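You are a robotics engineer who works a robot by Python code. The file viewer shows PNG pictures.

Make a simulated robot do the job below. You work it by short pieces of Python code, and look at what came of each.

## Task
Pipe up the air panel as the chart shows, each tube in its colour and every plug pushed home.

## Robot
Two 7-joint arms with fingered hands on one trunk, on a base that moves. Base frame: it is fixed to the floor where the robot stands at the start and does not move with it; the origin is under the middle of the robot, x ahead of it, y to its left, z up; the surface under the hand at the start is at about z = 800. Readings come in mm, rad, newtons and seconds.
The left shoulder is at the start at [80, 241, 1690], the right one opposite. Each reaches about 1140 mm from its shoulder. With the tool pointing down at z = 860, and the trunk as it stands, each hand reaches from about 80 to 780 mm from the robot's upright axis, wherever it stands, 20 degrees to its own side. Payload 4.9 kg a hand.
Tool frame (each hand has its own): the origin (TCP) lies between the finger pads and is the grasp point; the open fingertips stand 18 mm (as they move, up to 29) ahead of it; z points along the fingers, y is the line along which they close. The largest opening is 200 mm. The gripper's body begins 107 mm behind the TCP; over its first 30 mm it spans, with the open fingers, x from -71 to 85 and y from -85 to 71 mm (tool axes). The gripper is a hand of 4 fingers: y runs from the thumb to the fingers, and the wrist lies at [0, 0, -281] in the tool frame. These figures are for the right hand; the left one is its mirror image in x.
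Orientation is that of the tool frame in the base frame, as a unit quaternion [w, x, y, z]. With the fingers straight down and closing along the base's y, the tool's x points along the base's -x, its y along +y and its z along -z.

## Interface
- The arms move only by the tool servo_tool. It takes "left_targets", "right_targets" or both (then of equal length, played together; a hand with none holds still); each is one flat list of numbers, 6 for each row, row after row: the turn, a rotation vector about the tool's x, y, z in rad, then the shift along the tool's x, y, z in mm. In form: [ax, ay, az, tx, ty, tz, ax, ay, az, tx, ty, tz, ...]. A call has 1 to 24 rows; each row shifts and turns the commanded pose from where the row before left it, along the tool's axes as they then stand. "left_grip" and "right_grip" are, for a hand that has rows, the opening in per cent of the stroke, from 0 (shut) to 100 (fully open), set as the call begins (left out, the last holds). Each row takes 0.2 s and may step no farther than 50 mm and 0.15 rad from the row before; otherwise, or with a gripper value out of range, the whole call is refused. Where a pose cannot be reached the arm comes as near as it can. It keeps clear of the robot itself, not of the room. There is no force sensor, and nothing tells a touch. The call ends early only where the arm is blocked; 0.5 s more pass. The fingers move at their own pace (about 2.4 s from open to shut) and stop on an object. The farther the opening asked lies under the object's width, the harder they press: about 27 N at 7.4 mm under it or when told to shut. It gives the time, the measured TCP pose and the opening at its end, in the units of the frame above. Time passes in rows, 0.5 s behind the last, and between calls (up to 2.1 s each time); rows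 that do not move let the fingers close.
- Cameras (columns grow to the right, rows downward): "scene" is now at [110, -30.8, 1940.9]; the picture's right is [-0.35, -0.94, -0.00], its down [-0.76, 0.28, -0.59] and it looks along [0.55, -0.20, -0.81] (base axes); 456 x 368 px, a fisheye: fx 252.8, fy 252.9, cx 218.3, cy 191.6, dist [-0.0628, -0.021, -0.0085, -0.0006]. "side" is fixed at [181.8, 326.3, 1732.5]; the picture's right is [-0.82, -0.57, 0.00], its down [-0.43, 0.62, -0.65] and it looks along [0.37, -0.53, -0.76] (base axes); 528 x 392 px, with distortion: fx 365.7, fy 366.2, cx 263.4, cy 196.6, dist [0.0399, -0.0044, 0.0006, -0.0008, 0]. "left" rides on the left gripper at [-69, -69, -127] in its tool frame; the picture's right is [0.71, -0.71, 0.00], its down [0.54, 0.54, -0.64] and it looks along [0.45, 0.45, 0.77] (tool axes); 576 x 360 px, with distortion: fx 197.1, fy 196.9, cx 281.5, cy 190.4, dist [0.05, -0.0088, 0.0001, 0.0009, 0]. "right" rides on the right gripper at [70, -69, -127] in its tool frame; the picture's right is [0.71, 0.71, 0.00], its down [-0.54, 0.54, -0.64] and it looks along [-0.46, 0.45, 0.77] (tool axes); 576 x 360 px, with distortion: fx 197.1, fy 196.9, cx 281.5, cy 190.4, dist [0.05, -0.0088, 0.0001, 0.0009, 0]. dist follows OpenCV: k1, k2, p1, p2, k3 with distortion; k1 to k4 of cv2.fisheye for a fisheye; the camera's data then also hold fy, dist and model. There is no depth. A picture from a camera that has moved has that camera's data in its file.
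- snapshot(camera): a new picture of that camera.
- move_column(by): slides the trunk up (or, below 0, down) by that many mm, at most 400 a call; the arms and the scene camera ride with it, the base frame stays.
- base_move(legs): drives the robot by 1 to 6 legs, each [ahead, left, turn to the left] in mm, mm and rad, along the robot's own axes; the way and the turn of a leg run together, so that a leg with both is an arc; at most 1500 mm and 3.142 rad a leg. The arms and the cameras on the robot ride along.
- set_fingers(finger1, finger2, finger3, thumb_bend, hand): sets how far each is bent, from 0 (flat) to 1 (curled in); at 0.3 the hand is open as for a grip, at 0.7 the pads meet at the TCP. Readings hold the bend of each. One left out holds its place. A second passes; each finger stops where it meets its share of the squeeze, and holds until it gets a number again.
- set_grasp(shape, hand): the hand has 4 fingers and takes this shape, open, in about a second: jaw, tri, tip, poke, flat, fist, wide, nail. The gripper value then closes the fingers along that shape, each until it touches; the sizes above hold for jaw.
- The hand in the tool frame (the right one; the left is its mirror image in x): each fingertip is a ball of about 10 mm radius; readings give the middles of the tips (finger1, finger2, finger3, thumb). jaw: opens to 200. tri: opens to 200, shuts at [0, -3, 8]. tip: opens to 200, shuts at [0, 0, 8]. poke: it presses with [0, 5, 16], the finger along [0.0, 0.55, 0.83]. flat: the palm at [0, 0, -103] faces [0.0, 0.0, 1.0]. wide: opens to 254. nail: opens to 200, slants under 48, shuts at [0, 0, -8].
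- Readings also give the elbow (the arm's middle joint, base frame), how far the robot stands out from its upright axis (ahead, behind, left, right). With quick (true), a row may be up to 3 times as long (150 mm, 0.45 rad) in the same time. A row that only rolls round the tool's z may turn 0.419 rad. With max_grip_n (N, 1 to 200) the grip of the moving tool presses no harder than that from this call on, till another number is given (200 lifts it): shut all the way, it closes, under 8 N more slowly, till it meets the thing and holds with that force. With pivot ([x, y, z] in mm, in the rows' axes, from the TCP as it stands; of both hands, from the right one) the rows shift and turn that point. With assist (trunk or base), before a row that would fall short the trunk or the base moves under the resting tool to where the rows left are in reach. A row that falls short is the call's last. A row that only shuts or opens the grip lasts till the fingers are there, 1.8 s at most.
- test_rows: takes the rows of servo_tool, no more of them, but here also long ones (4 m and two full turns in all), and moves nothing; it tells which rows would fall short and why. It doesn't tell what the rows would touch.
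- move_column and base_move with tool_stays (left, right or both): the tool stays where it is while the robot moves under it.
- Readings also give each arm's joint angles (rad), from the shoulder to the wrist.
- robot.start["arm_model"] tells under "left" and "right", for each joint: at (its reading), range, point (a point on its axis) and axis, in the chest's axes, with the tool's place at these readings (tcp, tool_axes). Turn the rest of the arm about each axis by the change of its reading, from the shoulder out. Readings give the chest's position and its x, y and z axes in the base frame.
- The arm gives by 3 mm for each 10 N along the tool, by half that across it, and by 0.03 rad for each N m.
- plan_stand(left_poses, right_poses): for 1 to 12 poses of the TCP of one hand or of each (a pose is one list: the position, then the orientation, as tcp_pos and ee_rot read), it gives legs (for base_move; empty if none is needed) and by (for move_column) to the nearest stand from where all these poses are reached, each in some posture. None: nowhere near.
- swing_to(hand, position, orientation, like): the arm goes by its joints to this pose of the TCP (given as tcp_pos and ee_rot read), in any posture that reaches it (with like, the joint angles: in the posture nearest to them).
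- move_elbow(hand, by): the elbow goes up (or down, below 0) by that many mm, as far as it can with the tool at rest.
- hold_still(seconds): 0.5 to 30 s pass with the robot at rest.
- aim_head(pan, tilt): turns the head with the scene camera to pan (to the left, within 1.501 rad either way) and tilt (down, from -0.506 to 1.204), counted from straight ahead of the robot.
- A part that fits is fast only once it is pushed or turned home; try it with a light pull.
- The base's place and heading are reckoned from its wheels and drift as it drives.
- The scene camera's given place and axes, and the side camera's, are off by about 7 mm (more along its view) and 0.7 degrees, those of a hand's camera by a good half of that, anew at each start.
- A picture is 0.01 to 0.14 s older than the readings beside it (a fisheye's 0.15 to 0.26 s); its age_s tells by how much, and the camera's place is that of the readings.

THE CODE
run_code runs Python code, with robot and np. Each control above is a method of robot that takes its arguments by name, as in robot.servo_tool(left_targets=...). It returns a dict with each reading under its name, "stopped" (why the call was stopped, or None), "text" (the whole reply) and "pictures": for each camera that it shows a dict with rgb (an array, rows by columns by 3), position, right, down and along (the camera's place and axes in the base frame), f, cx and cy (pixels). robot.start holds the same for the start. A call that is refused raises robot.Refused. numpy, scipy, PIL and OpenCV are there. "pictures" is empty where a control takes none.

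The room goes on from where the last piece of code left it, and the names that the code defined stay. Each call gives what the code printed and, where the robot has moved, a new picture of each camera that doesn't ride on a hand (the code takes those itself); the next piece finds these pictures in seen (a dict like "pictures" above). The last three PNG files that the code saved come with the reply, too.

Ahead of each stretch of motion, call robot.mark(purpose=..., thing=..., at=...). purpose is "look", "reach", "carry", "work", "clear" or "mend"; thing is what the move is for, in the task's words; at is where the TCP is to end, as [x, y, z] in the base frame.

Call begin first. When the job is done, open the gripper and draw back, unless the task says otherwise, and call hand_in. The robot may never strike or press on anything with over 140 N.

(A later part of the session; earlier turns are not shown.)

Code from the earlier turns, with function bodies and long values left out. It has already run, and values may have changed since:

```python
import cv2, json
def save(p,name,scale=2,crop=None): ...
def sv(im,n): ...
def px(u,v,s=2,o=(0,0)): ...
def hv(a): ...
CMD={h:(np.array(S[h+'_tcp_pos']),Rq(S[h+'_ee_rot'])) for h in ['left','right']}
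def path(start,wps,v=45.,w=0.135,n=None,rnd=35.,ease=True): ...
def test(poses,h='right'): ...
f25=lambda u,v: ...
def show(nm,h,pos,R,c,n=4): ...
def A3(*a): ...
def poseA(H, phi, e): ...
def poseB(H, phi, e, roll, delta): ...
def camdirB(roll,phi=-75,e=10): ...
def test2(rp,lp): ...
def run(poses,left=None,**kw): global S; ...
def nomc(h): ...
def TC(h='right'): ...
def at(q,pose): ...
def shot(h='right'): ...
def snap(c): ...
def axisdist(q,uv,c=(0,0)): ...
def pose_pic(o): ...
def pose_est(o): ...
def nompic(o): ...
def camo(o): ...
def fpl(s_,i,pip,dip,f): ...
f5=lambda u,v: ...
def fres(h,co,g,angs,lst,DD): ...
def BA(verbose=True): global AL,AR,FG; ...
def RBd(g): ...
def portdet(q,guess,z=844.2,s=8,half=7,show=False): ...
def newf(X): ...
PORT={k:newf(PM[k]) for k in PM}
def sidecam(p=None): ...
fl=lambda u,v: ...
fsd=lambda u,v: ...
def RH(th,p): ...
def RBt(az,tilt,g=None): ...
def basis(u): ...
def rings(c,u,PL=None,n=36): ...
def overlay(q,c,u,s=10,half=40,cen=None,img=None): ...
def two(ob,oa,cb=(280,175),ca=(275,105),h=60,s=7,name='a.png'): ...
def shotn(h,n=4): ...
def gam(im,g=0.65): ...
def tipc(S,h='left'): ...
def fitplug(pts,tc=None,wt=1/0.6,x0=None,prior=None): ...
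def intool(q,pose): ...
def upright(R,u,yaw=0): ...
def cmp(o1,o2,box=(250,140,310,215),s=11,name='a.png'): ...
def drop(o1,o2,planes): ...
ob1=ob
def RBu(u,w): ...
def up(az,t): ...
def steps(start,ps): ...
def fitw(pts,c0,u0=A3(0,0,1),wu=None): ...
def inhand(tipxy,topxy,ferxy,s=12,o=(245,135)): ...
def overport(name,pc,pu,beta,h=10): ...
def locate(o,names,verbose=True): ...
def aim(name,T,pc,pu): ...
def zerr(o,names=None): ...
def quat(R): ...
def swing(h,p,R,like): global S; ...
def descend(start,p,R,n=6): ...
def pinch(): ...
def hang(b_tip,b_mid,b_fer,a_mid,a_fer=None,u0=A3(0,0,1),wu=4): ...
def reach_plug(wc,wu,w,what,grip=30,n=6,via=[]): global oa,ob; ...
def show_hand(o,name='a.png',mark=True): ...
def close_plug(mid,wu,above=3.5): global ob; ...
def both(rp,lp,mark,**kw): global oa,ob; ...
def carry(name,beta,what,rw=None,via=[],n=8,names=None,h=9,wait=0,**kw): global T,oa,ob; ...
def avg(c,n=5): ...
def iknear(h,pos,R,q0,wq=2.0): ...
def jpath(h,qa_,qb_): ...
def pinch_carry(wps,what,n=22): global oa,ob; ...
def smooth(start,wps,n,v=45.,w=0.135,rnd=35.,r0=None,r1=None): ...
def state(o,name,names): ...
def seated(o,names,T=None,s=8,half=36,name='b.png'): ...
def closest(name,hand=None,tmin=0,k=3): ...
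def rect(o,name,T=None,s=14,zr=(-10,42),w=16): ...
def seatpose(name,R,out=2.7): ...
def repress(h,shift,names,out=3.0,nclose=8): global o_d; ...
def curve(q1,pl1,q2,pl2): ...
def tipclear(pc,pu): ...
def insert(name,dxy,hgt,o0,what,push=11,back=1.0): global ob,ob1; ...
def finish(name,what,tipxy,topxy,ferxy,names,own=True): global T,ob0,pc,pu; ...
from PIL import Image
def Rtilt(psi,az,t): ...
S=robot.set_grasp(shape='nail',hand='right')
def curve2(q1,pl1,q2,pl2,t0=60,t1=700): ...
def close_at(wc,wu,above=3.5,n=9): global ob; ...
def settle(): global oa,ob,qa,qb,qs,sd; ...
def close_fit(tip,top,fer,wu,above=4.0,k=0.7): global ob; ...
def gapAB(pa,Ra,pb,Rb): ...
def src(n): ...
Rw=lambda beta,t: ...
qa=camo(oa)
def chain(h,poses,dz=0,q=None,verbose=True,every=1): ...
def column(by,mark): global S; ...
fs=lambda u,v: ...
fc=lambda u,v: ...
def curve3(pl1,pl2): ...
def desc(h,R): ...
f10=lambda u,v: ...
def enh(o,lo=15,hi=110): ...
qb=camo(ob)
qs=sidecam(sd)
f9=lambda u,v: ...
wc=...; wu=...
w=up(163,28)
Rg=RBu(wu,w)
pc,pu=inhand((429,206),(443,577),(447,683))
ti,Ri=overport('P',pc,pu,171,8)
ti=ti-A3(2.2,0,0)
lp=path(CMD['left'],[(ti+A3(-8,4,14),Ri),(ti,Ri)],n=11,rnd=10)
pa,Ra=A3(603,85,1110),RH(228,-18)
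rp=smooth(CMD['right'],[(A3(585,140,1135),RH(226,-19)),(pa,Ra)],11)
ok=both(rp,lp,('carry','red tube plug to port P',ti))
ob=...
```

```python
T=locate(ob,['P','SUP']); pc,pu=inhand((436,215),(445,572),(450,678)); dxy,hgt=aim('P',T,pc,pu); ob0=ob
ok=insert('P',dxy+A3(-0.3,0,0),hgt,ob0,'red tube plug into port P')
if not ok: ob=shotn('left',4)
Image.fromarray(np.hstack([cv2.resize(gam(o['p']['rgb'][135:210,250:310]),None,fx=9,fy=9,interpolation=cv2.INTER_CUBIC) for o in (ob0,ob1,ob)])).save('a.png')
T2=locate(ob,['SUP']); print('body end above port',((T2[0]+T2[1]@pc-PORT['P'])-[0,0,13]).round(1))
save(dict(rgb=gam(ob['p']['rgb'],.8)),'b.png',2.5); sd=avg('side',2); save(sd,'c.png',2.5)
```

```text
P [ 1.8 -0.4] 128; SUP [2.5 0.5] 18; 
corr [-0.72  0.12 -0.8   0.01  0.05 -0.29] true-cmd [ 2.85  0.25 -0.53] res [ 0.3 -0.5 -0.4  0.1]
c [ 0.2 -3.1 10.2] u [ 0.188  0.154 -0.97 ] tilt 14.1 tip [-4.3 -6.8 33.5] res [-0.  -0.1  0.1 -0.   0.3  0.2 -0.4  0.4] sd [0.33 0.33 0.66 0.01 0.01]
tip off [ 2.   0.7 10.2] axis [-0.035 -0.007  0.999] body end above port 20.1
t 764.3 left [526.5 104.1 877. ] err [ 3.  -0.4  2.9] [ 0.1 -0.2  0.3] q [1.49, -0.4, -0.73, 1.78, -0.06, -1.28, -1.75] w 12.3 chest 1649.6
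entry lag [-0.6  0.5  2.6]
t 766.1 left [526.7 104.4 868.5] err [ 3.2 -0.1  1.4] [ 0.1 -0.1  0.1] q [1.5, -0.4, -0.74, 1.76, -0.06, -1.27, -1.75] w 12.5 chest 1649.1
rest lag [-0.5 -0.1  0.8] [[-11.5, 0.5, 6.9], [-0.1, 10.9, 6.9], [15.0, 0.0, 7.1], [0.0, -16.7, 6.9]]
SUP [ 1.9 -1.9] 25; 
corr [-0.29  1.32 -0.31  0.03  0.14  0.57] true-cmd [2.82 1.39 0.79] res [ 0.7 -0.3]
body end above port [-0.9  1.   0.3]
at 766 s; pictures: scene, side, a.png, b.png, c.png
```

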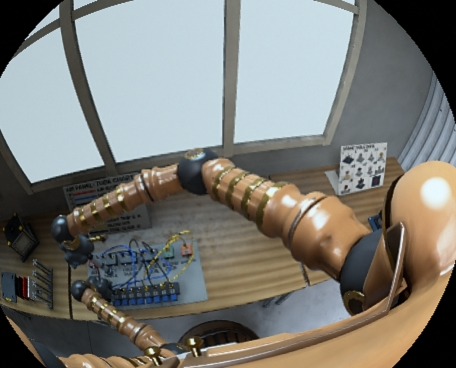

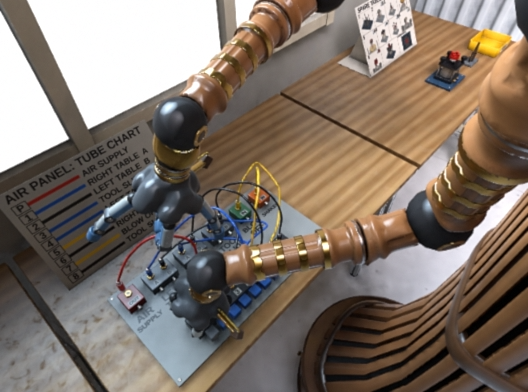

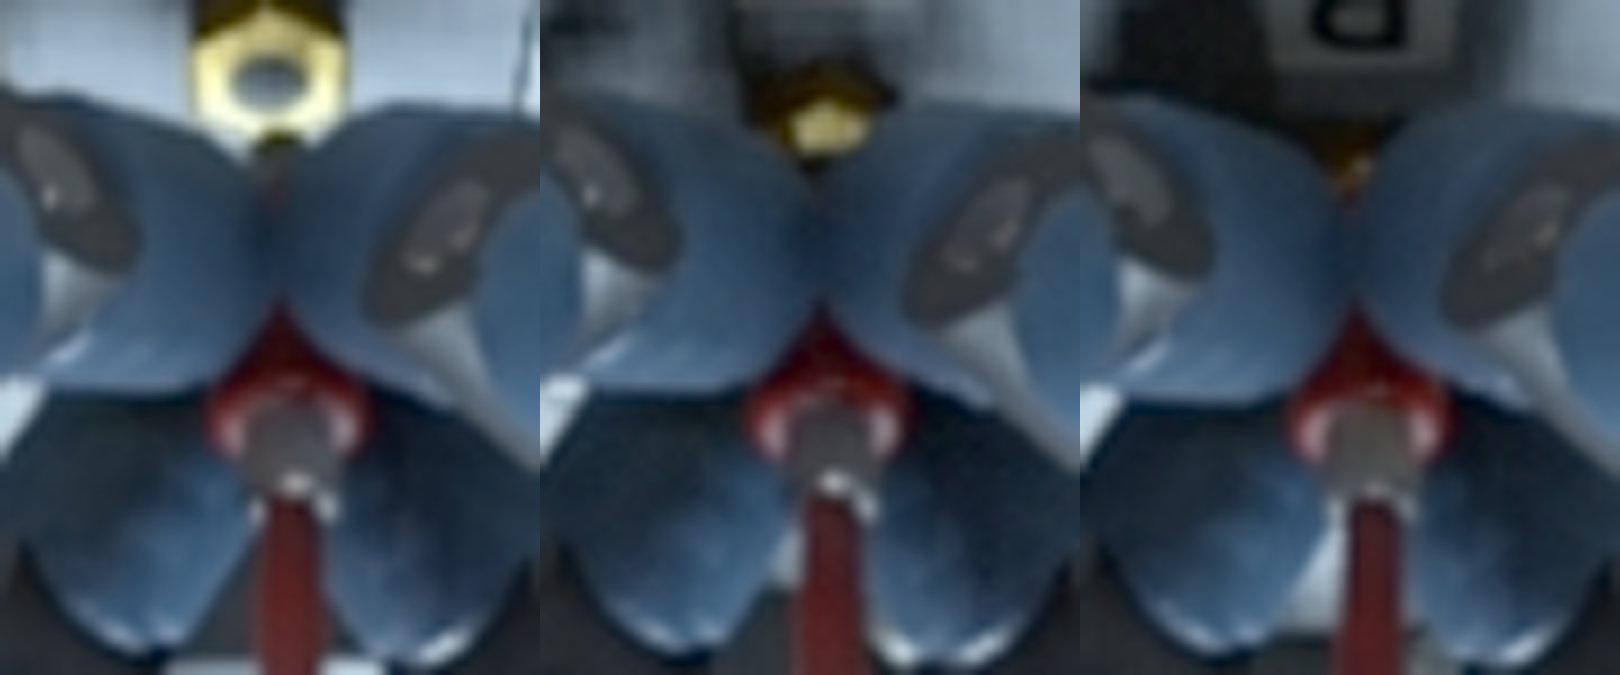

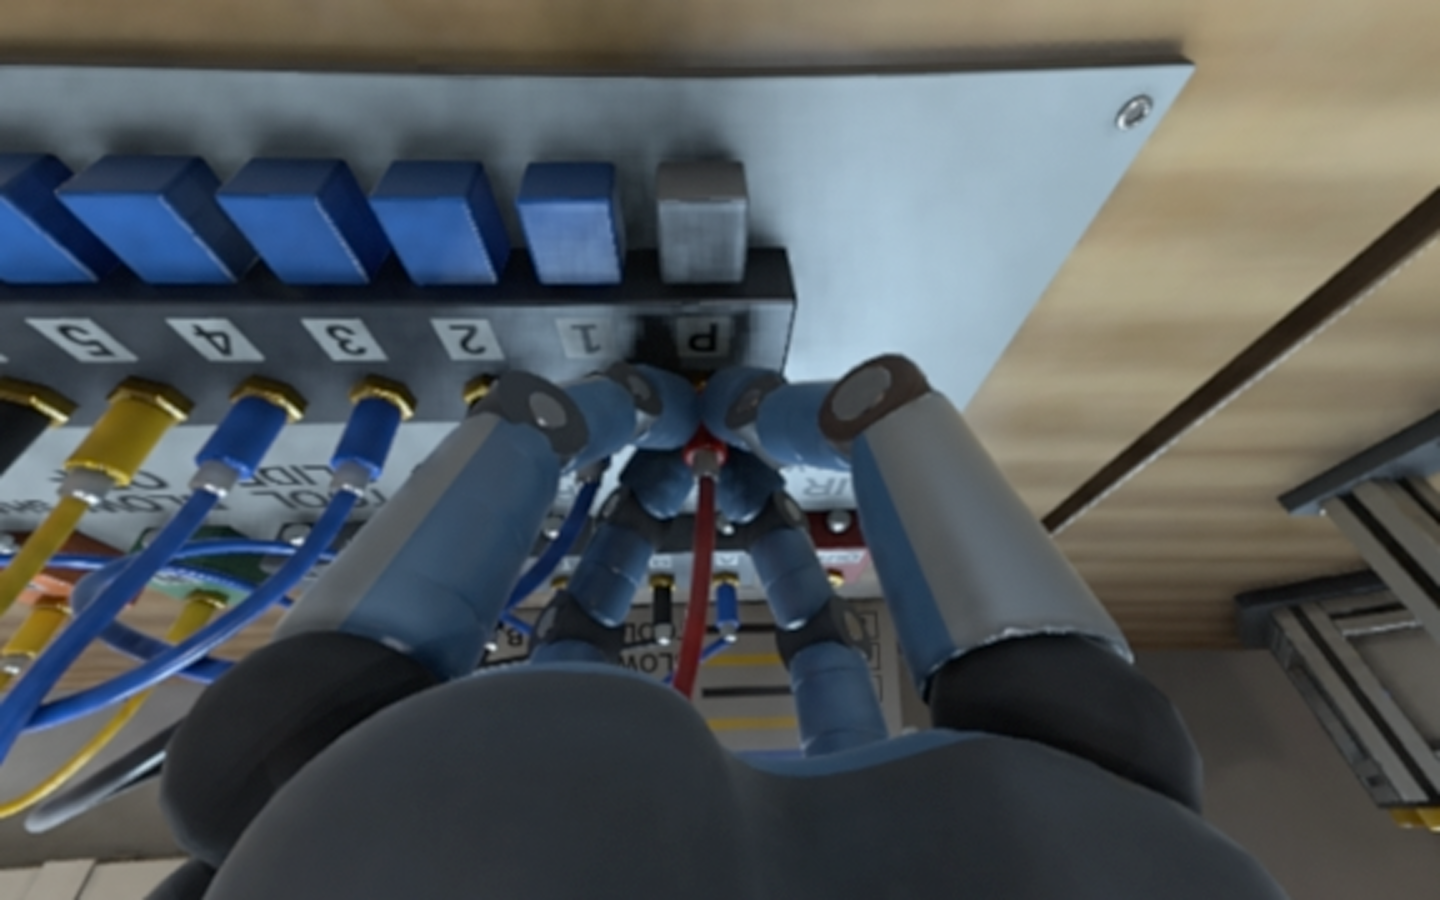

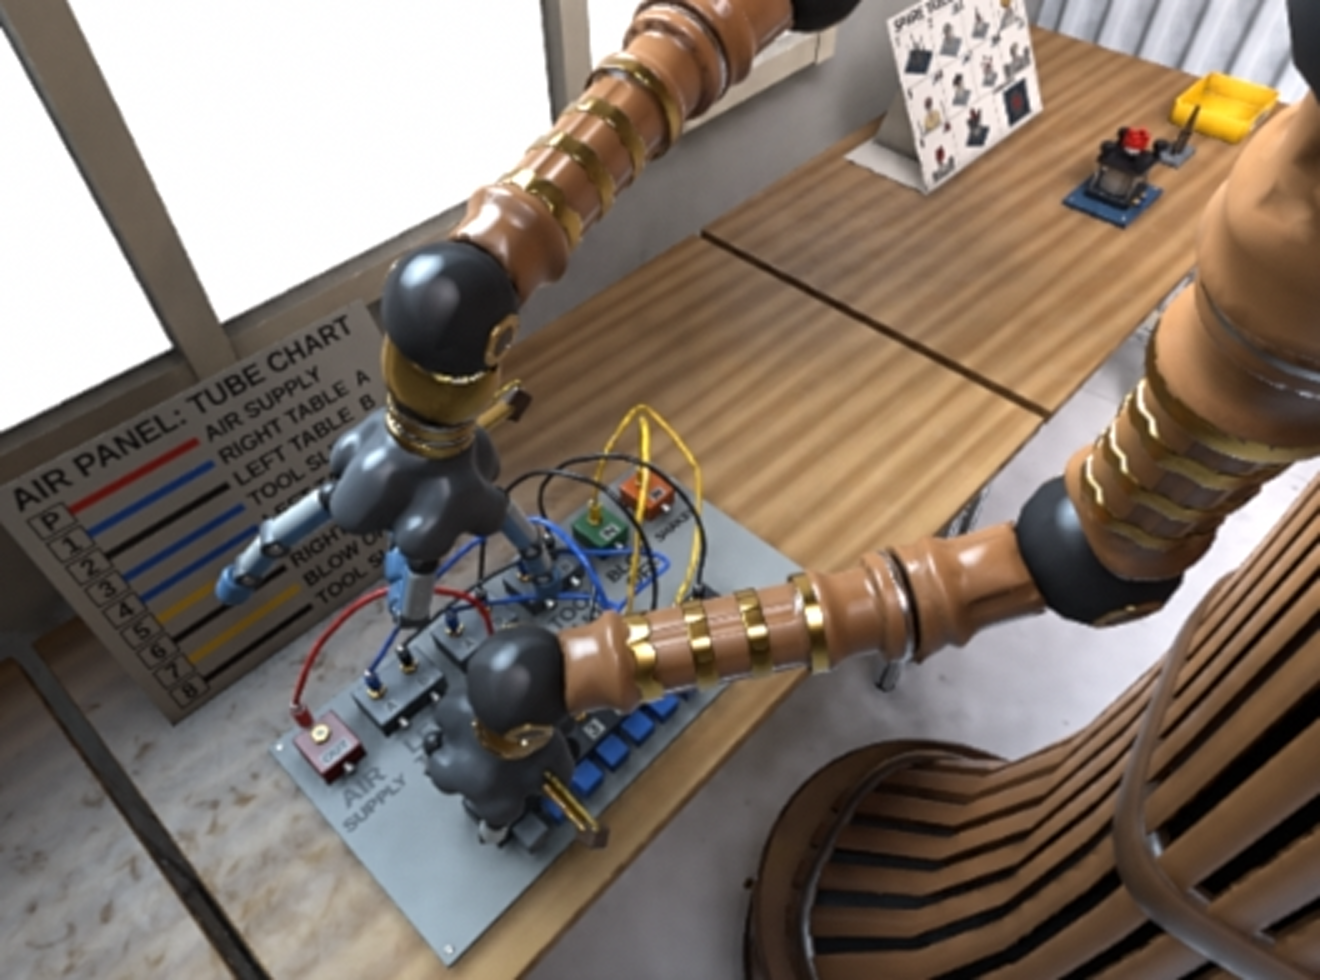

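```python
obP=ob
t0,R0=CMD['left']; t0=t0+A3(1.5,0,0)
lp=[(t0,R0)]*2+path((t0,R0),[(t0+A3(-4,0,30),R0),(A3(489,113,922),Rw(168,18)),(A3(464,130,940),Rw(160,22))],n=6,rnd=10)
both(None,lp,('clear','red tube plug in port P',lp[-1][0]),left_grip=20)
ob=shotn('left',6); save(dict(rgb=gam(ob['p']['rgb'],.8)),'b.png',2.5)
T=locate(ob,['SUP'])
sv(np.hstack([rect(ob,'P',T,9,(-16,50),15)]+[rect(obP,n_,None,9,(-16,50),15) for n_ in ['3','4','5','LA','LB']]),'a.png')
sd=avg('side',3); save(sd,'c.png',2.5)
```

```text
L (np.float64(24.0), np.float64(0.074))
t 768.5 left [467.5 129.9 941.2] err [ 3.5 -0.1  1.2] [0.4 0.1 0.1] q [1.44, -0.43, -0.5, 2.0, 0.17, -1.52, -2.13] w 40.1 chest 1649.9
SUP [-2.2  1. ] 20; 
corr [ 0.21 -0.5   0.49 -0.07 -0.3  -0.28] true-cmd [3.46 0.62 1.32] res [-0.2  0.4]
at 769 s; pictures: scene, side, b.png, a.png, c.png
```

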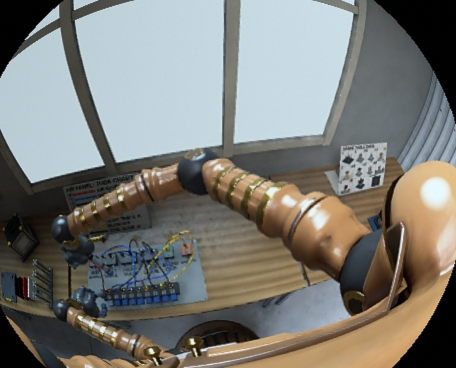

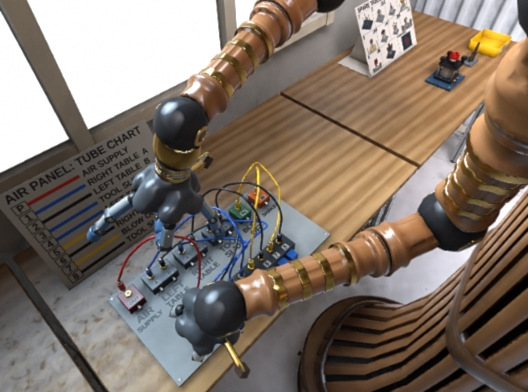

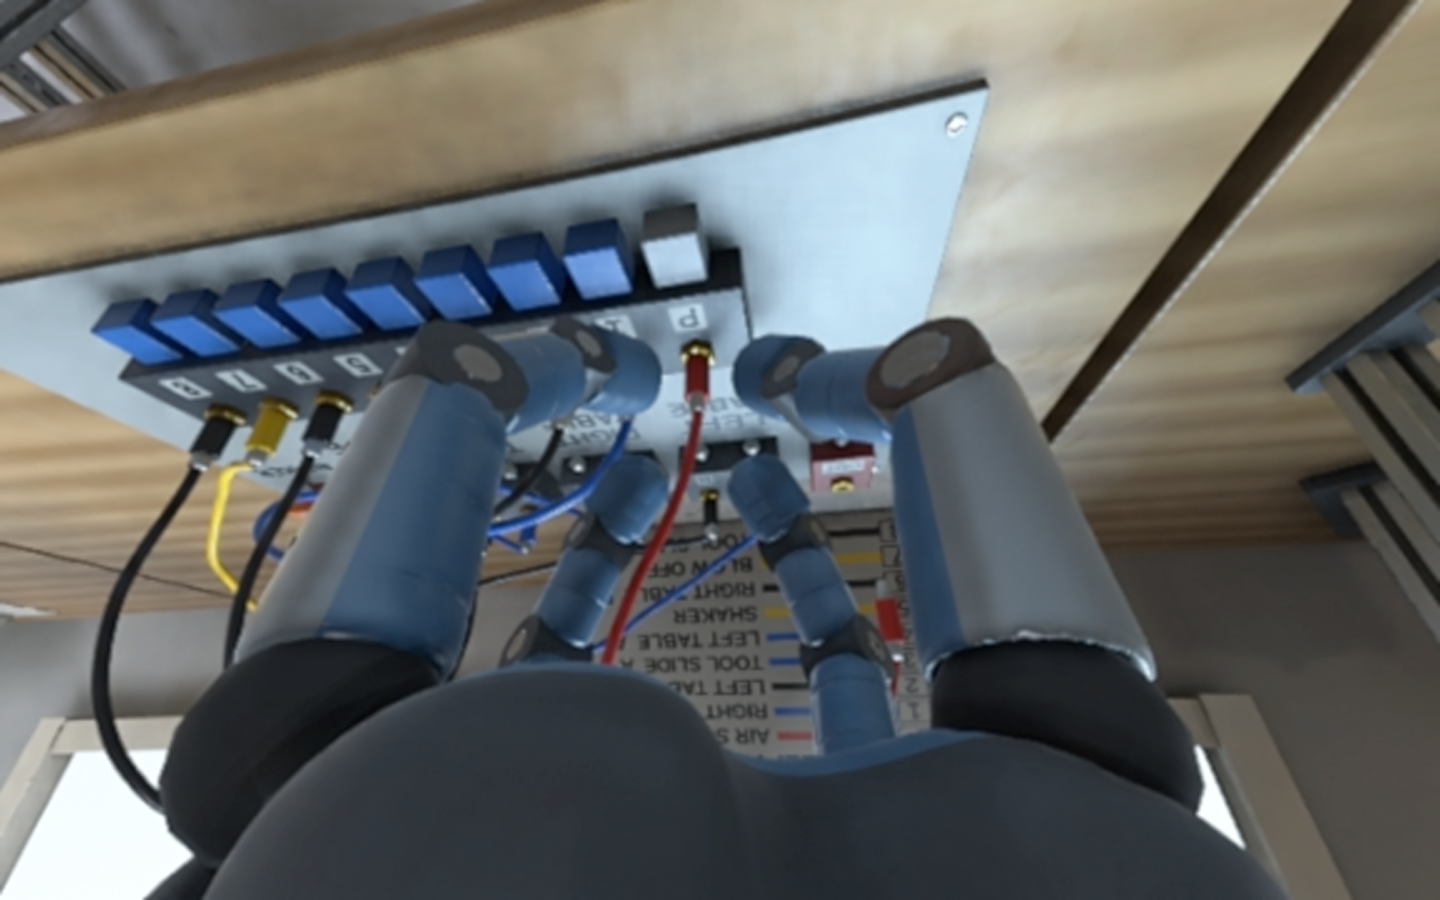

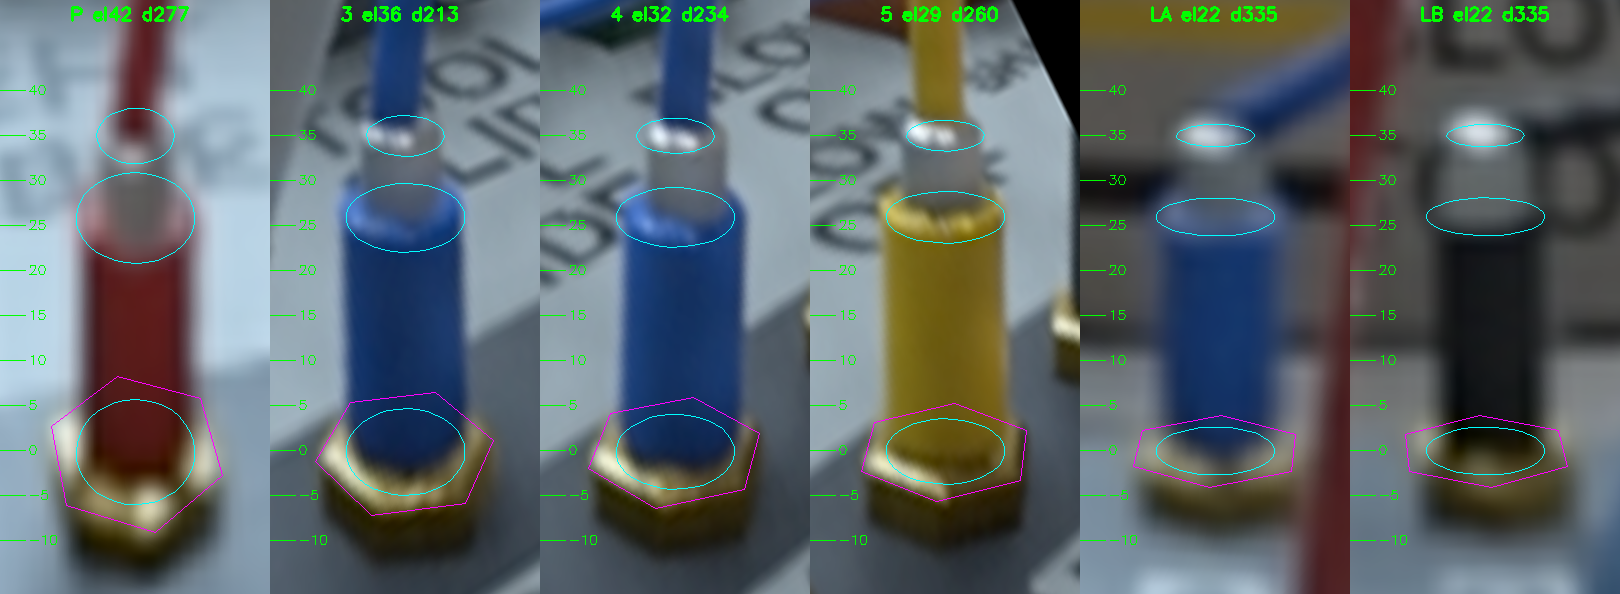

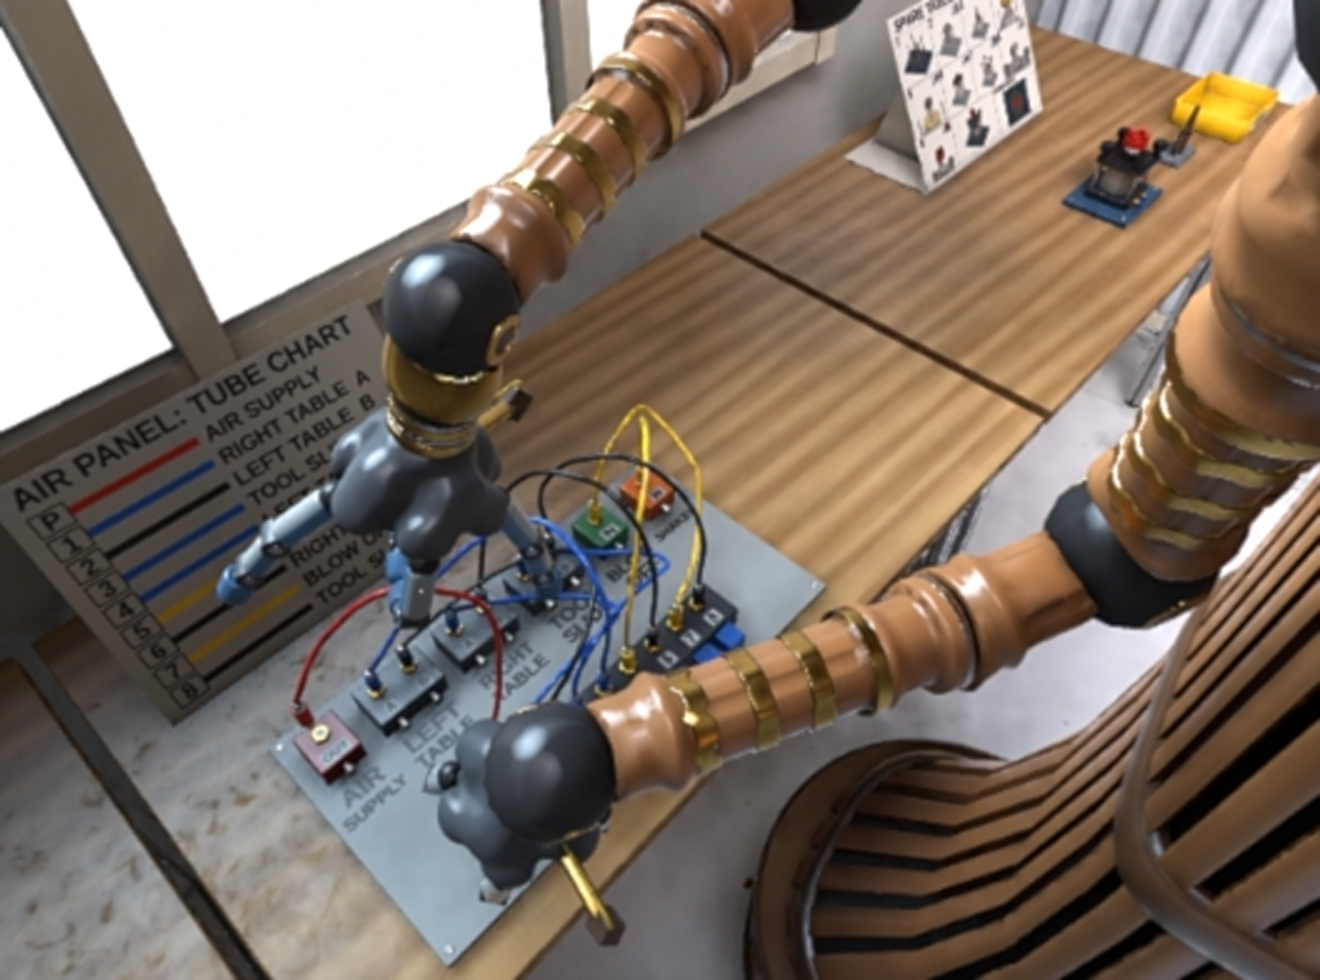

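```python
qb=camo(ob); qs=sidecam(sd)
wc,wu=fitw([(qb,-22.9,f25(882,584),.9),(qb,0,f25(890,619),.7),(qb,22,f25(897,657),.7),(qs,22,f25(297,710),.7),(qs,0,f25(302,717),.7)],A3(678,165,950),wu=20)
for beta in (84,90):
    wp=wc+72*hv(beta)+A3(0,0,38)
    lp=smooth(CMD['left'],[(A3(485,215,975),Rw(138,26)),(A3(580,265,988),Rw(110,29)),(wp,Rw(beta,29))],14,r0=4,r1=4)
    print(beta,wp.round(0),steps(CMD['left'],lp)); test(lp,'left'); chain('left',lp,every=20)
    w=up(beta,29); Rg=RBu(wu,w); gapAB(*CMD['right'],wc+4*wu-8*Rg[:,2],Rg)
pa,Ra=CMD['right']
for p,R in lp[2::3]+[lp[-1]]: gapAB(pa,Ra,p,R)
```

```text
c [669.4 183.7 959.4] u [-0.037  0.02   0.999] tilt 2.4 az 152.0 res [ 0.3 -0.4  0.1  0.1  0.6 -0.2 -0.2 -1.6  0.9  0.5 -0.7  0.4]
84 [677. 255. 997.] (np.float64(30.1), np.float64(0.134))
every row is in reach
left fingertips at the last pose, as now bent (base frame): [[660.0, 272.0, 982.0], [656.0, 235.0, 1003.0], [698.0, 231.0, 1003.0], [702.0, 268.0, 982.0]]
[464. 131. 941.] [1.44, -0.43, -0.5, 1.99, 0.17, -1.52, -2.14] 0.0
[677. 255. 997.] [0.95, 0.65, -0.67, 0.94, 0.82, -1.75, -2.87] 0.0
f1 s-11 214; f1m s44 201; f3 s144 26; f3m s166 87; tcp s74 98; k2 s123 126; kt s94 151
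90 [669. 256. 997.] (np.float64(29.7), np.float64(0.123))
every row is in reach
left fingertips at the last pose, as now bent (base frame): [[650.0, 270.0, 982.0], [651.0, 233.0, 1003.0], [693.0, 233.0, 1003.0], [693.0, 271.0, 982.0]]
[464. 131. 941.] [1.44, -0.43, -0.5, 1.99, 0.17, -1.52, -2.14] 0.0
[669. 256. 997.] [0.99, 0.6, -0.65, 1.03, 0.81, -1.74, -2.77] 0.0
f1 s-5 214; f1m s50 195; f3 s144 27; f3m s167 87; tcp s77 97; k2 s128 122; kt s96 150
f1 s59 115; f1m s113 136; f3 s105 188; f3m s149 189; tcp s92 126; k2 s155 107; kt s116 187
f1 s1 201; f1m s55 180; f3 s79 156; f3m s116 166; tcp s49 138; k2 s112 119; kt s67 202
f1 s-36 232; f1m s17 238; f3 s80 112; f3m s108 142; tcp s30 154; k2 s88 139; kt s45 208
f1 s-58 250; f1m s-3 269; f3 s87 71; f3m s111 117; tcp s23 160; k2 s74 157; kt s40 202
f1 s-61 254; f1m s-6 272; f3 s87 67; f3m s110 116; tcp s21 163; k2 s72 161; kt s39 203
at 769 s; pictures: scene, side
```

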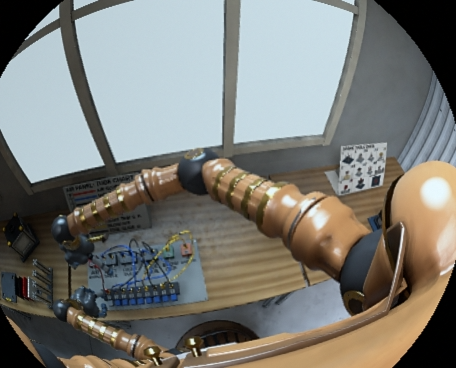

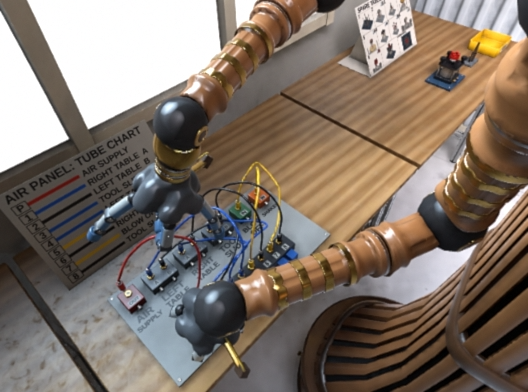

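```python
beta=82; wp=wc+72*hv(beta)+A3(0,0,38)
lp=smooth(CMD['left'],[(A3(485,215,975),Rw(138,26)),(A3(580,268,988),Rw(110,29)),(wp,Rw(beta,29))],14,r0=4,r1=4)
ok=both(None,lp,('reach','far plug of the red tube',wc+A3(0,0,4)),left_grip=28)
if ok: settle()
```

```text
L (np.float64(30.9), np.float64(0.137))
t 772.7 left [682.  255.5 999.9] err [2.6 0.5 2.5] [-0.   0.1  0.1] q [0.96, 0.67, -0.7, 0.95, 0.84, -1.76, -2.88] w 55.8 chest 1648.3
frames 2
at 773 s; pictures: scene, side, a.png, b.png, c.png
```

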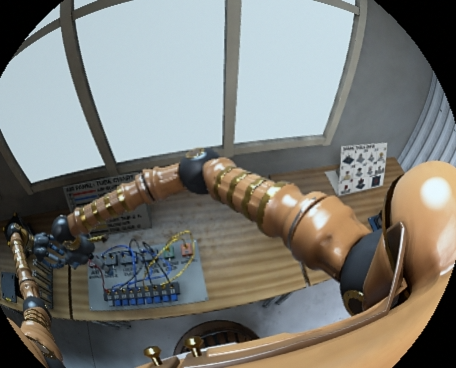

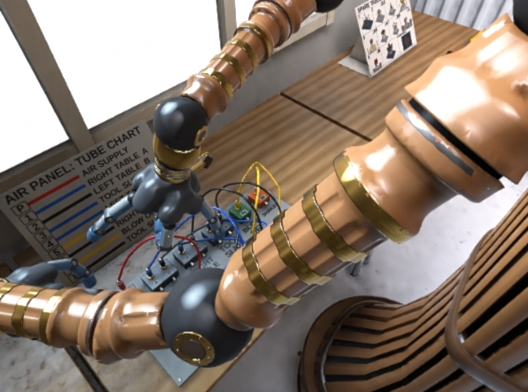

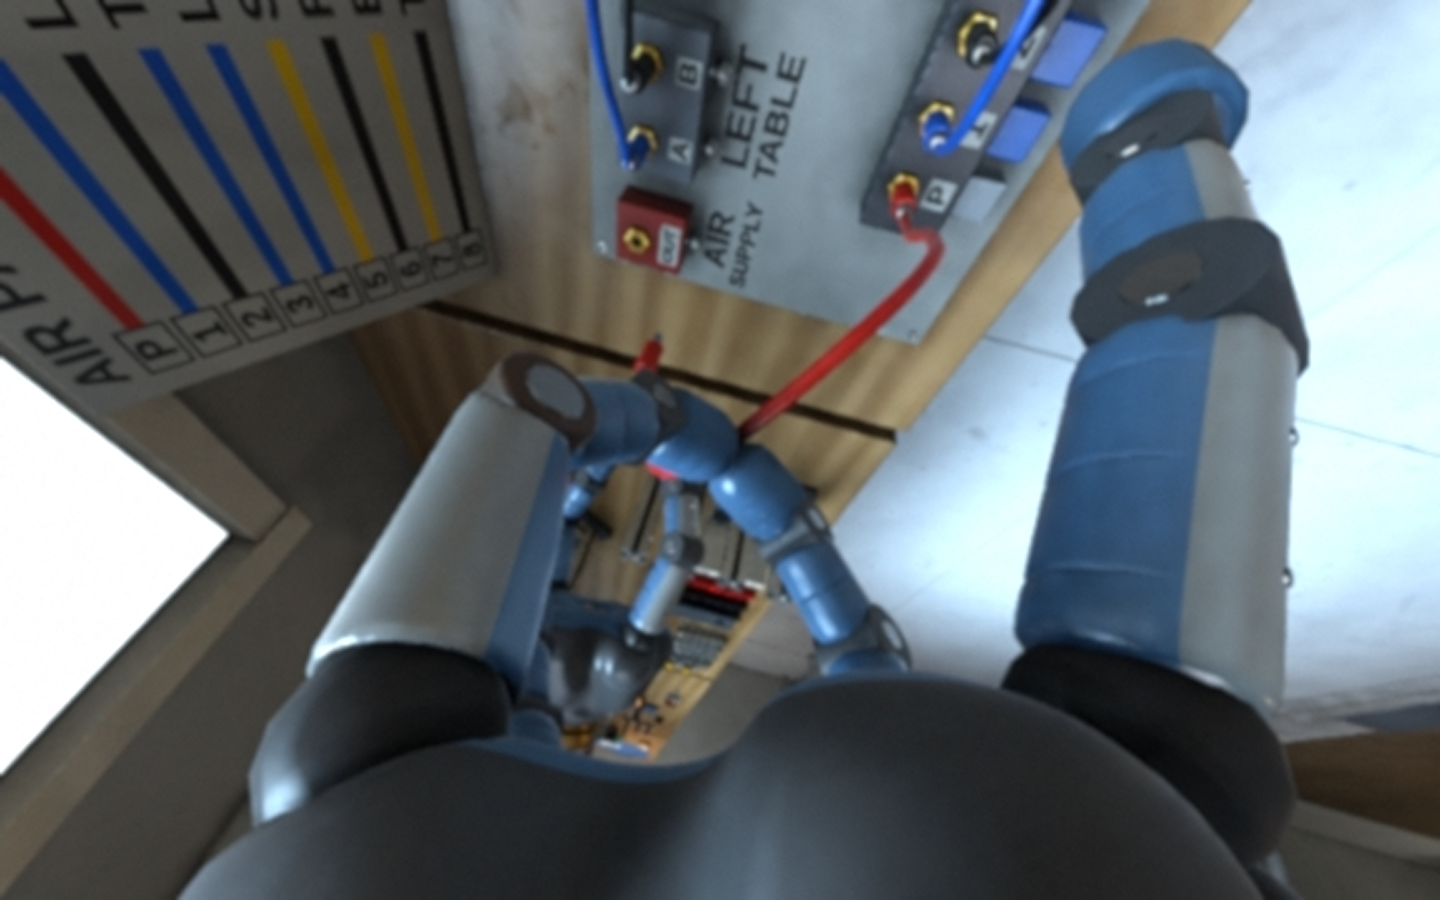

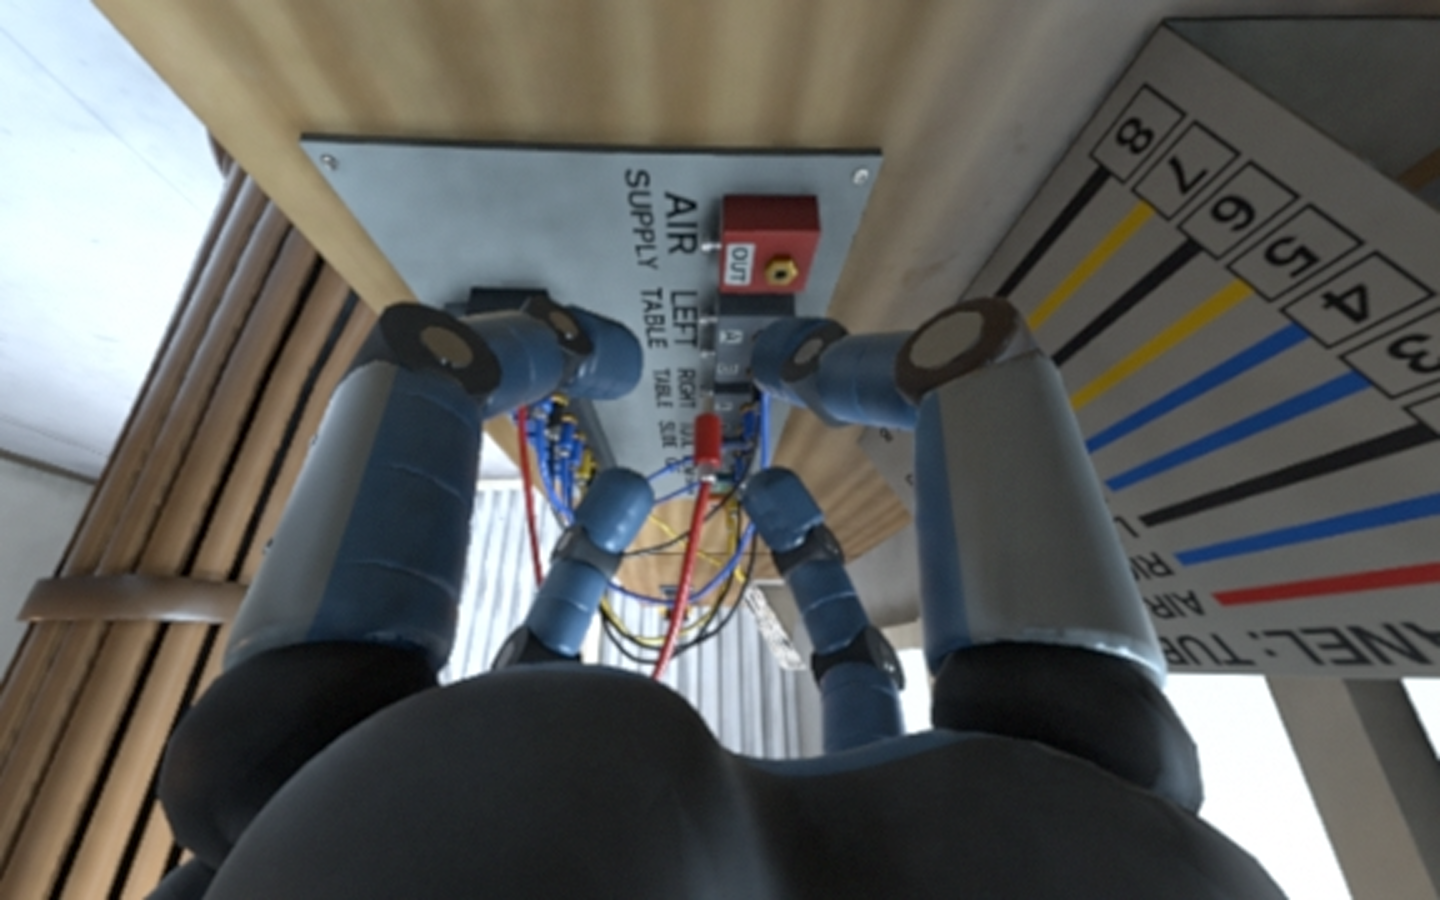

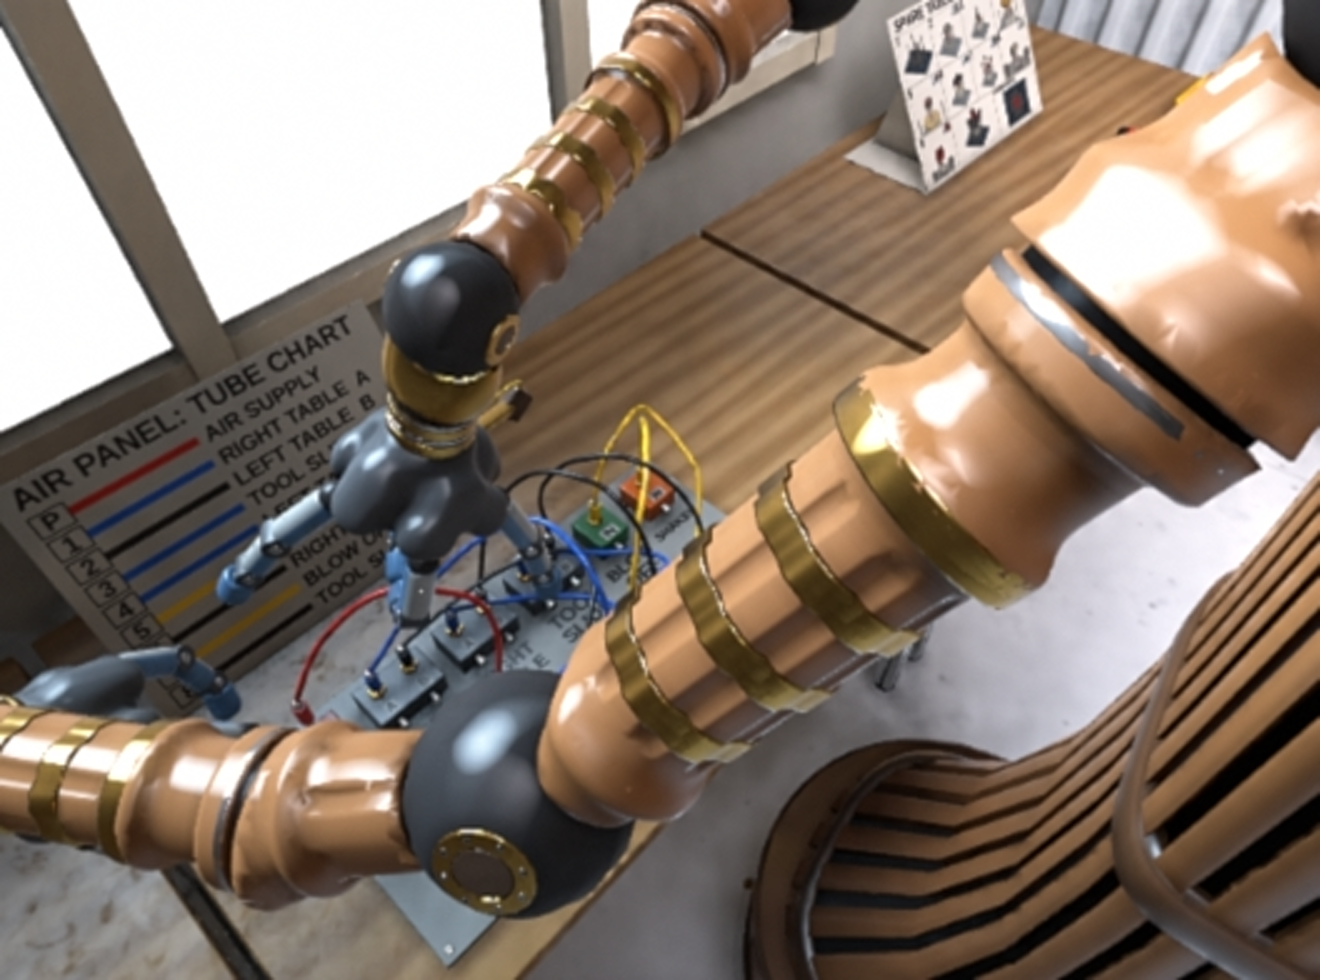

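```python
wc,wu=fitw([(qb,-22.9,f25(707,399),.9),(qb,0,f25(708,441),.5),(qb,22,f25(708,480),.5),(qa,-22.9,f25(658,338),.7),(qa,0,f25(649,357),.7),(qs,22,f25(296,706),.7),(qs,0,f25(302,715),.7)],A3(669,184,959),wu=20)
w=up(82,30); Rg=RBu(wu,w); gapAB(*CMD['right'],wc+4*wu-8*Rg[:,2],Rg)
ok=reach_plug(wc,wu,w,'far plug of the red tube',grip=28,n=5)
```

```text
c [675.9 181.  959.6] u [-0.011  0.01   1.   ] tilt 0.9 az 136.0 res [ 0.6  0.4 -0.3 -1.3 -0.8 -0.2  0.5 -0.2  0.8  0.8 -1.2 -3.1 -0.5 -1.8
 -0.2  0.2]
f1 s-17 216; f1m s38 207; f3 s143 26; f3m s164 88; tcp s71 100; k2 s118 132; kt s90 151
in-hand tilt 29.5
(np.float64(22.5), np.float64(0.013))
every row is in reach
left fingertips at the last pose, as now bent (base frame): [[656.0, 208.0, 952.0], [648.0, 162.0, 979.0], [701.0, 154.0, 979.0], [709.0, 200.0, 953.0]]
t 774.1 left [677.4 184.9 972.2] err [ 1.  -0.1  1.7] [-0.  -0.1  0.1] q [0.93, 0.56, -0.71, 1.05, 0.83, -1.73, -2.83] w 55.8 chest 1648.3
at 774 s; pictures: scene, side, a.png
```

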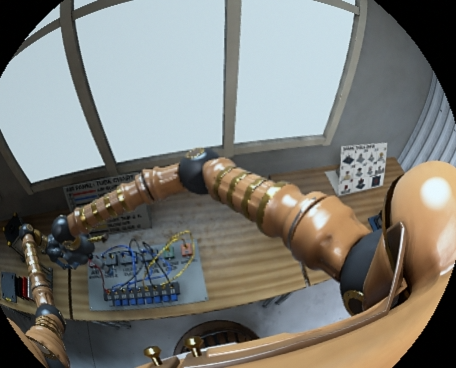

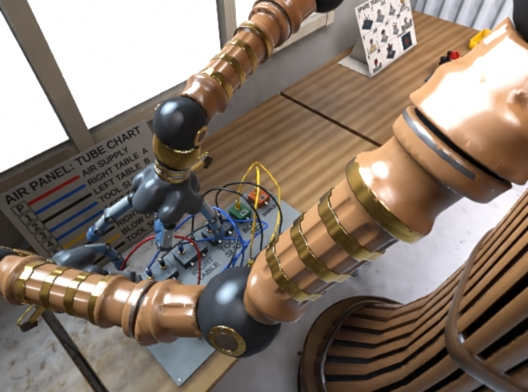

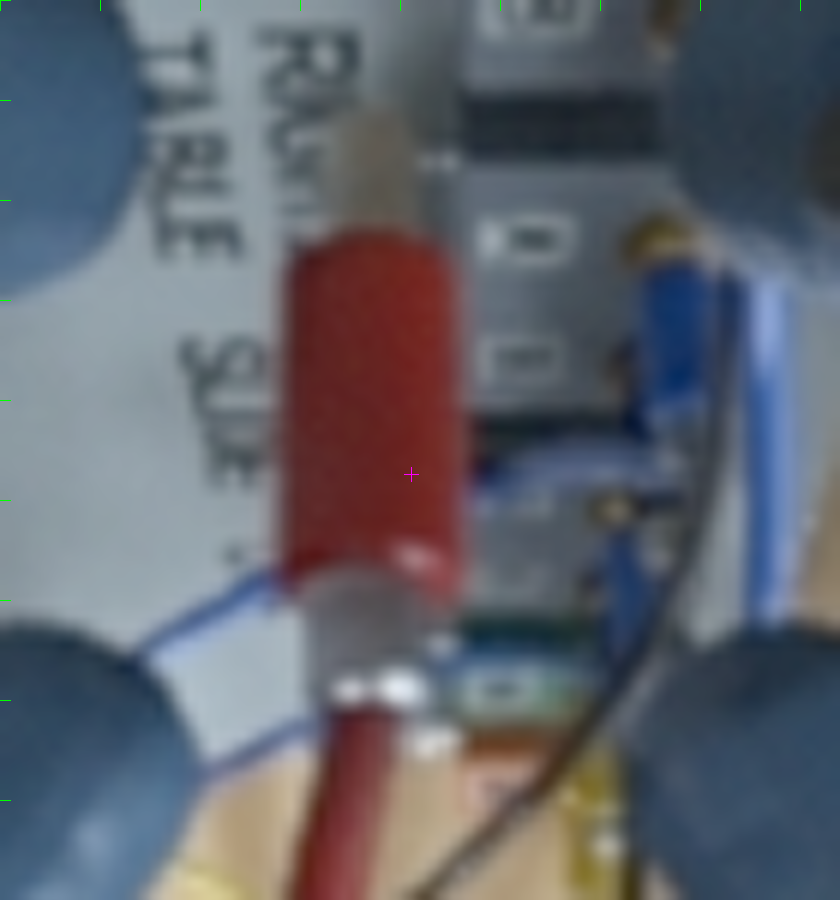

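```python
close_fit((375,130),(371,588),(369,704),wu,4.0,0.4)
```

```text
size [-6.7 -3.   6. ] plane [-3.8  0.2 12.5] shift [-3.5  0.3 -1.6]
t 776.3 left [676.7 187.7 973. ] err [ 2.5 -0.5  2.3] [-0.1 -0.2  0.1] q [0.94, 0.56, -0.71, 1.05, 0.82, -1.73, -2.83] w 3.0 chest 1648.3
[[-12.8, 0.2, 8.0], [-0.8, 19.6, 8.7], [12.3, -0.2, 8.5], [0.4, -8.3, 7.6]]
at 776 s; pictures: scene, side, a.png
```

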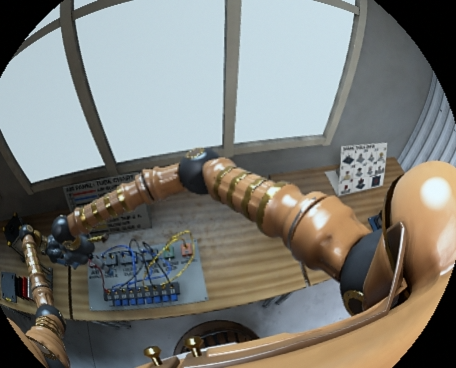

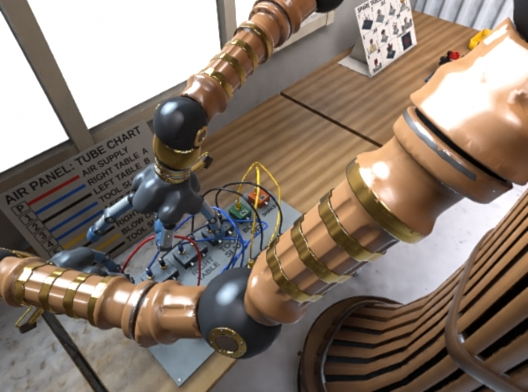

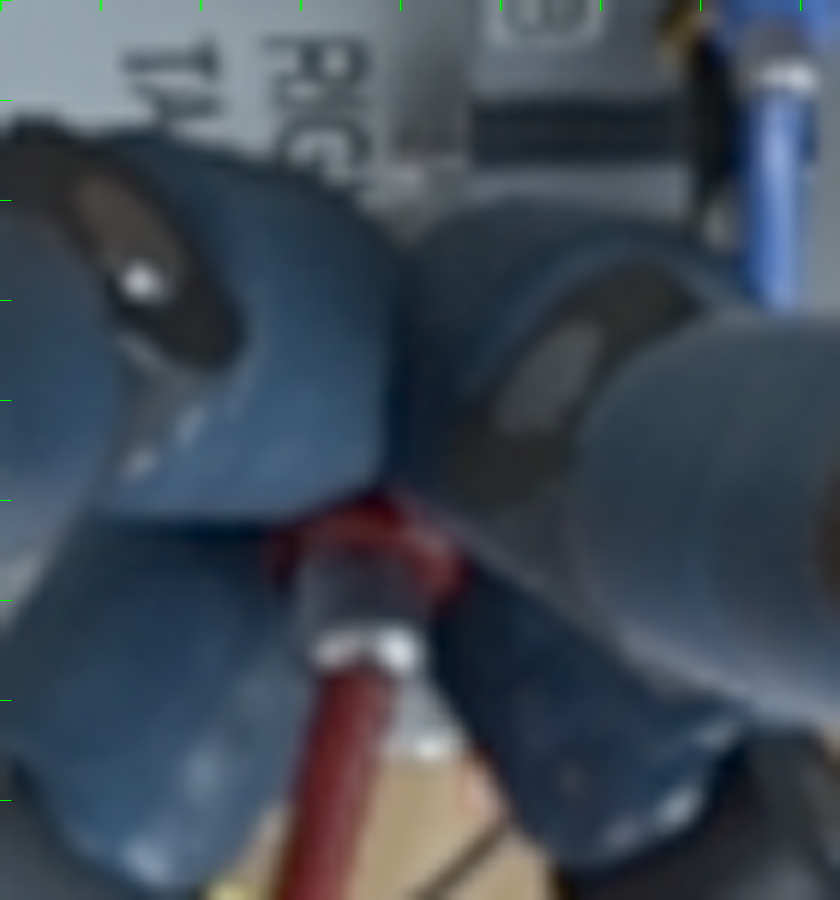

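```python
try: inhand(None,(368,565),(366,672))
except Exception as e: print(e)
robot.mark(purpose='mend',thing='grip on the far plug of the red tube',at=CMD['left'][0].round().tolist())
run(None,[CMD['left']]*2,left_grip=16)
for i in range(6): ob=shot('left')
ob=shotn('left',3); show_hand(ob); print(S['left_fingertips'])
oa=shot('right'); save(oa['p'],'b.png',2.5); sd=avg('side',2); save(sd,'c.png',10,crop=(95,260,150,310))
```

```text
c [-2.3  3.5 16.2] u [ 0.28   0.205 -0.938] tilt 20.3 tip [-9.  -1.4 38.7] res [ 0.2 -0.  -0.9  0.   0.6 -0.6] sd [1.14 1.11 0.7  0.11 0.11]
t 777.8 left [676.8 187.7 973. ] err [ 2.6 -0.5  2.3] [-0.1 -0.2  0.1] q [0.94, 0.56, -0.71, 1.05, 0.82, -1.73, -2.83] w 31.3 chest 1648.3
[[-25.8, -0.2, 8.1], [0.1, 27.1, 7.7], [25.5, -0.4, 7.7], [-0.2, -25.4, 9.0]]
at 779 s; pictures: scene, side, a.png, b.png, c.png
```

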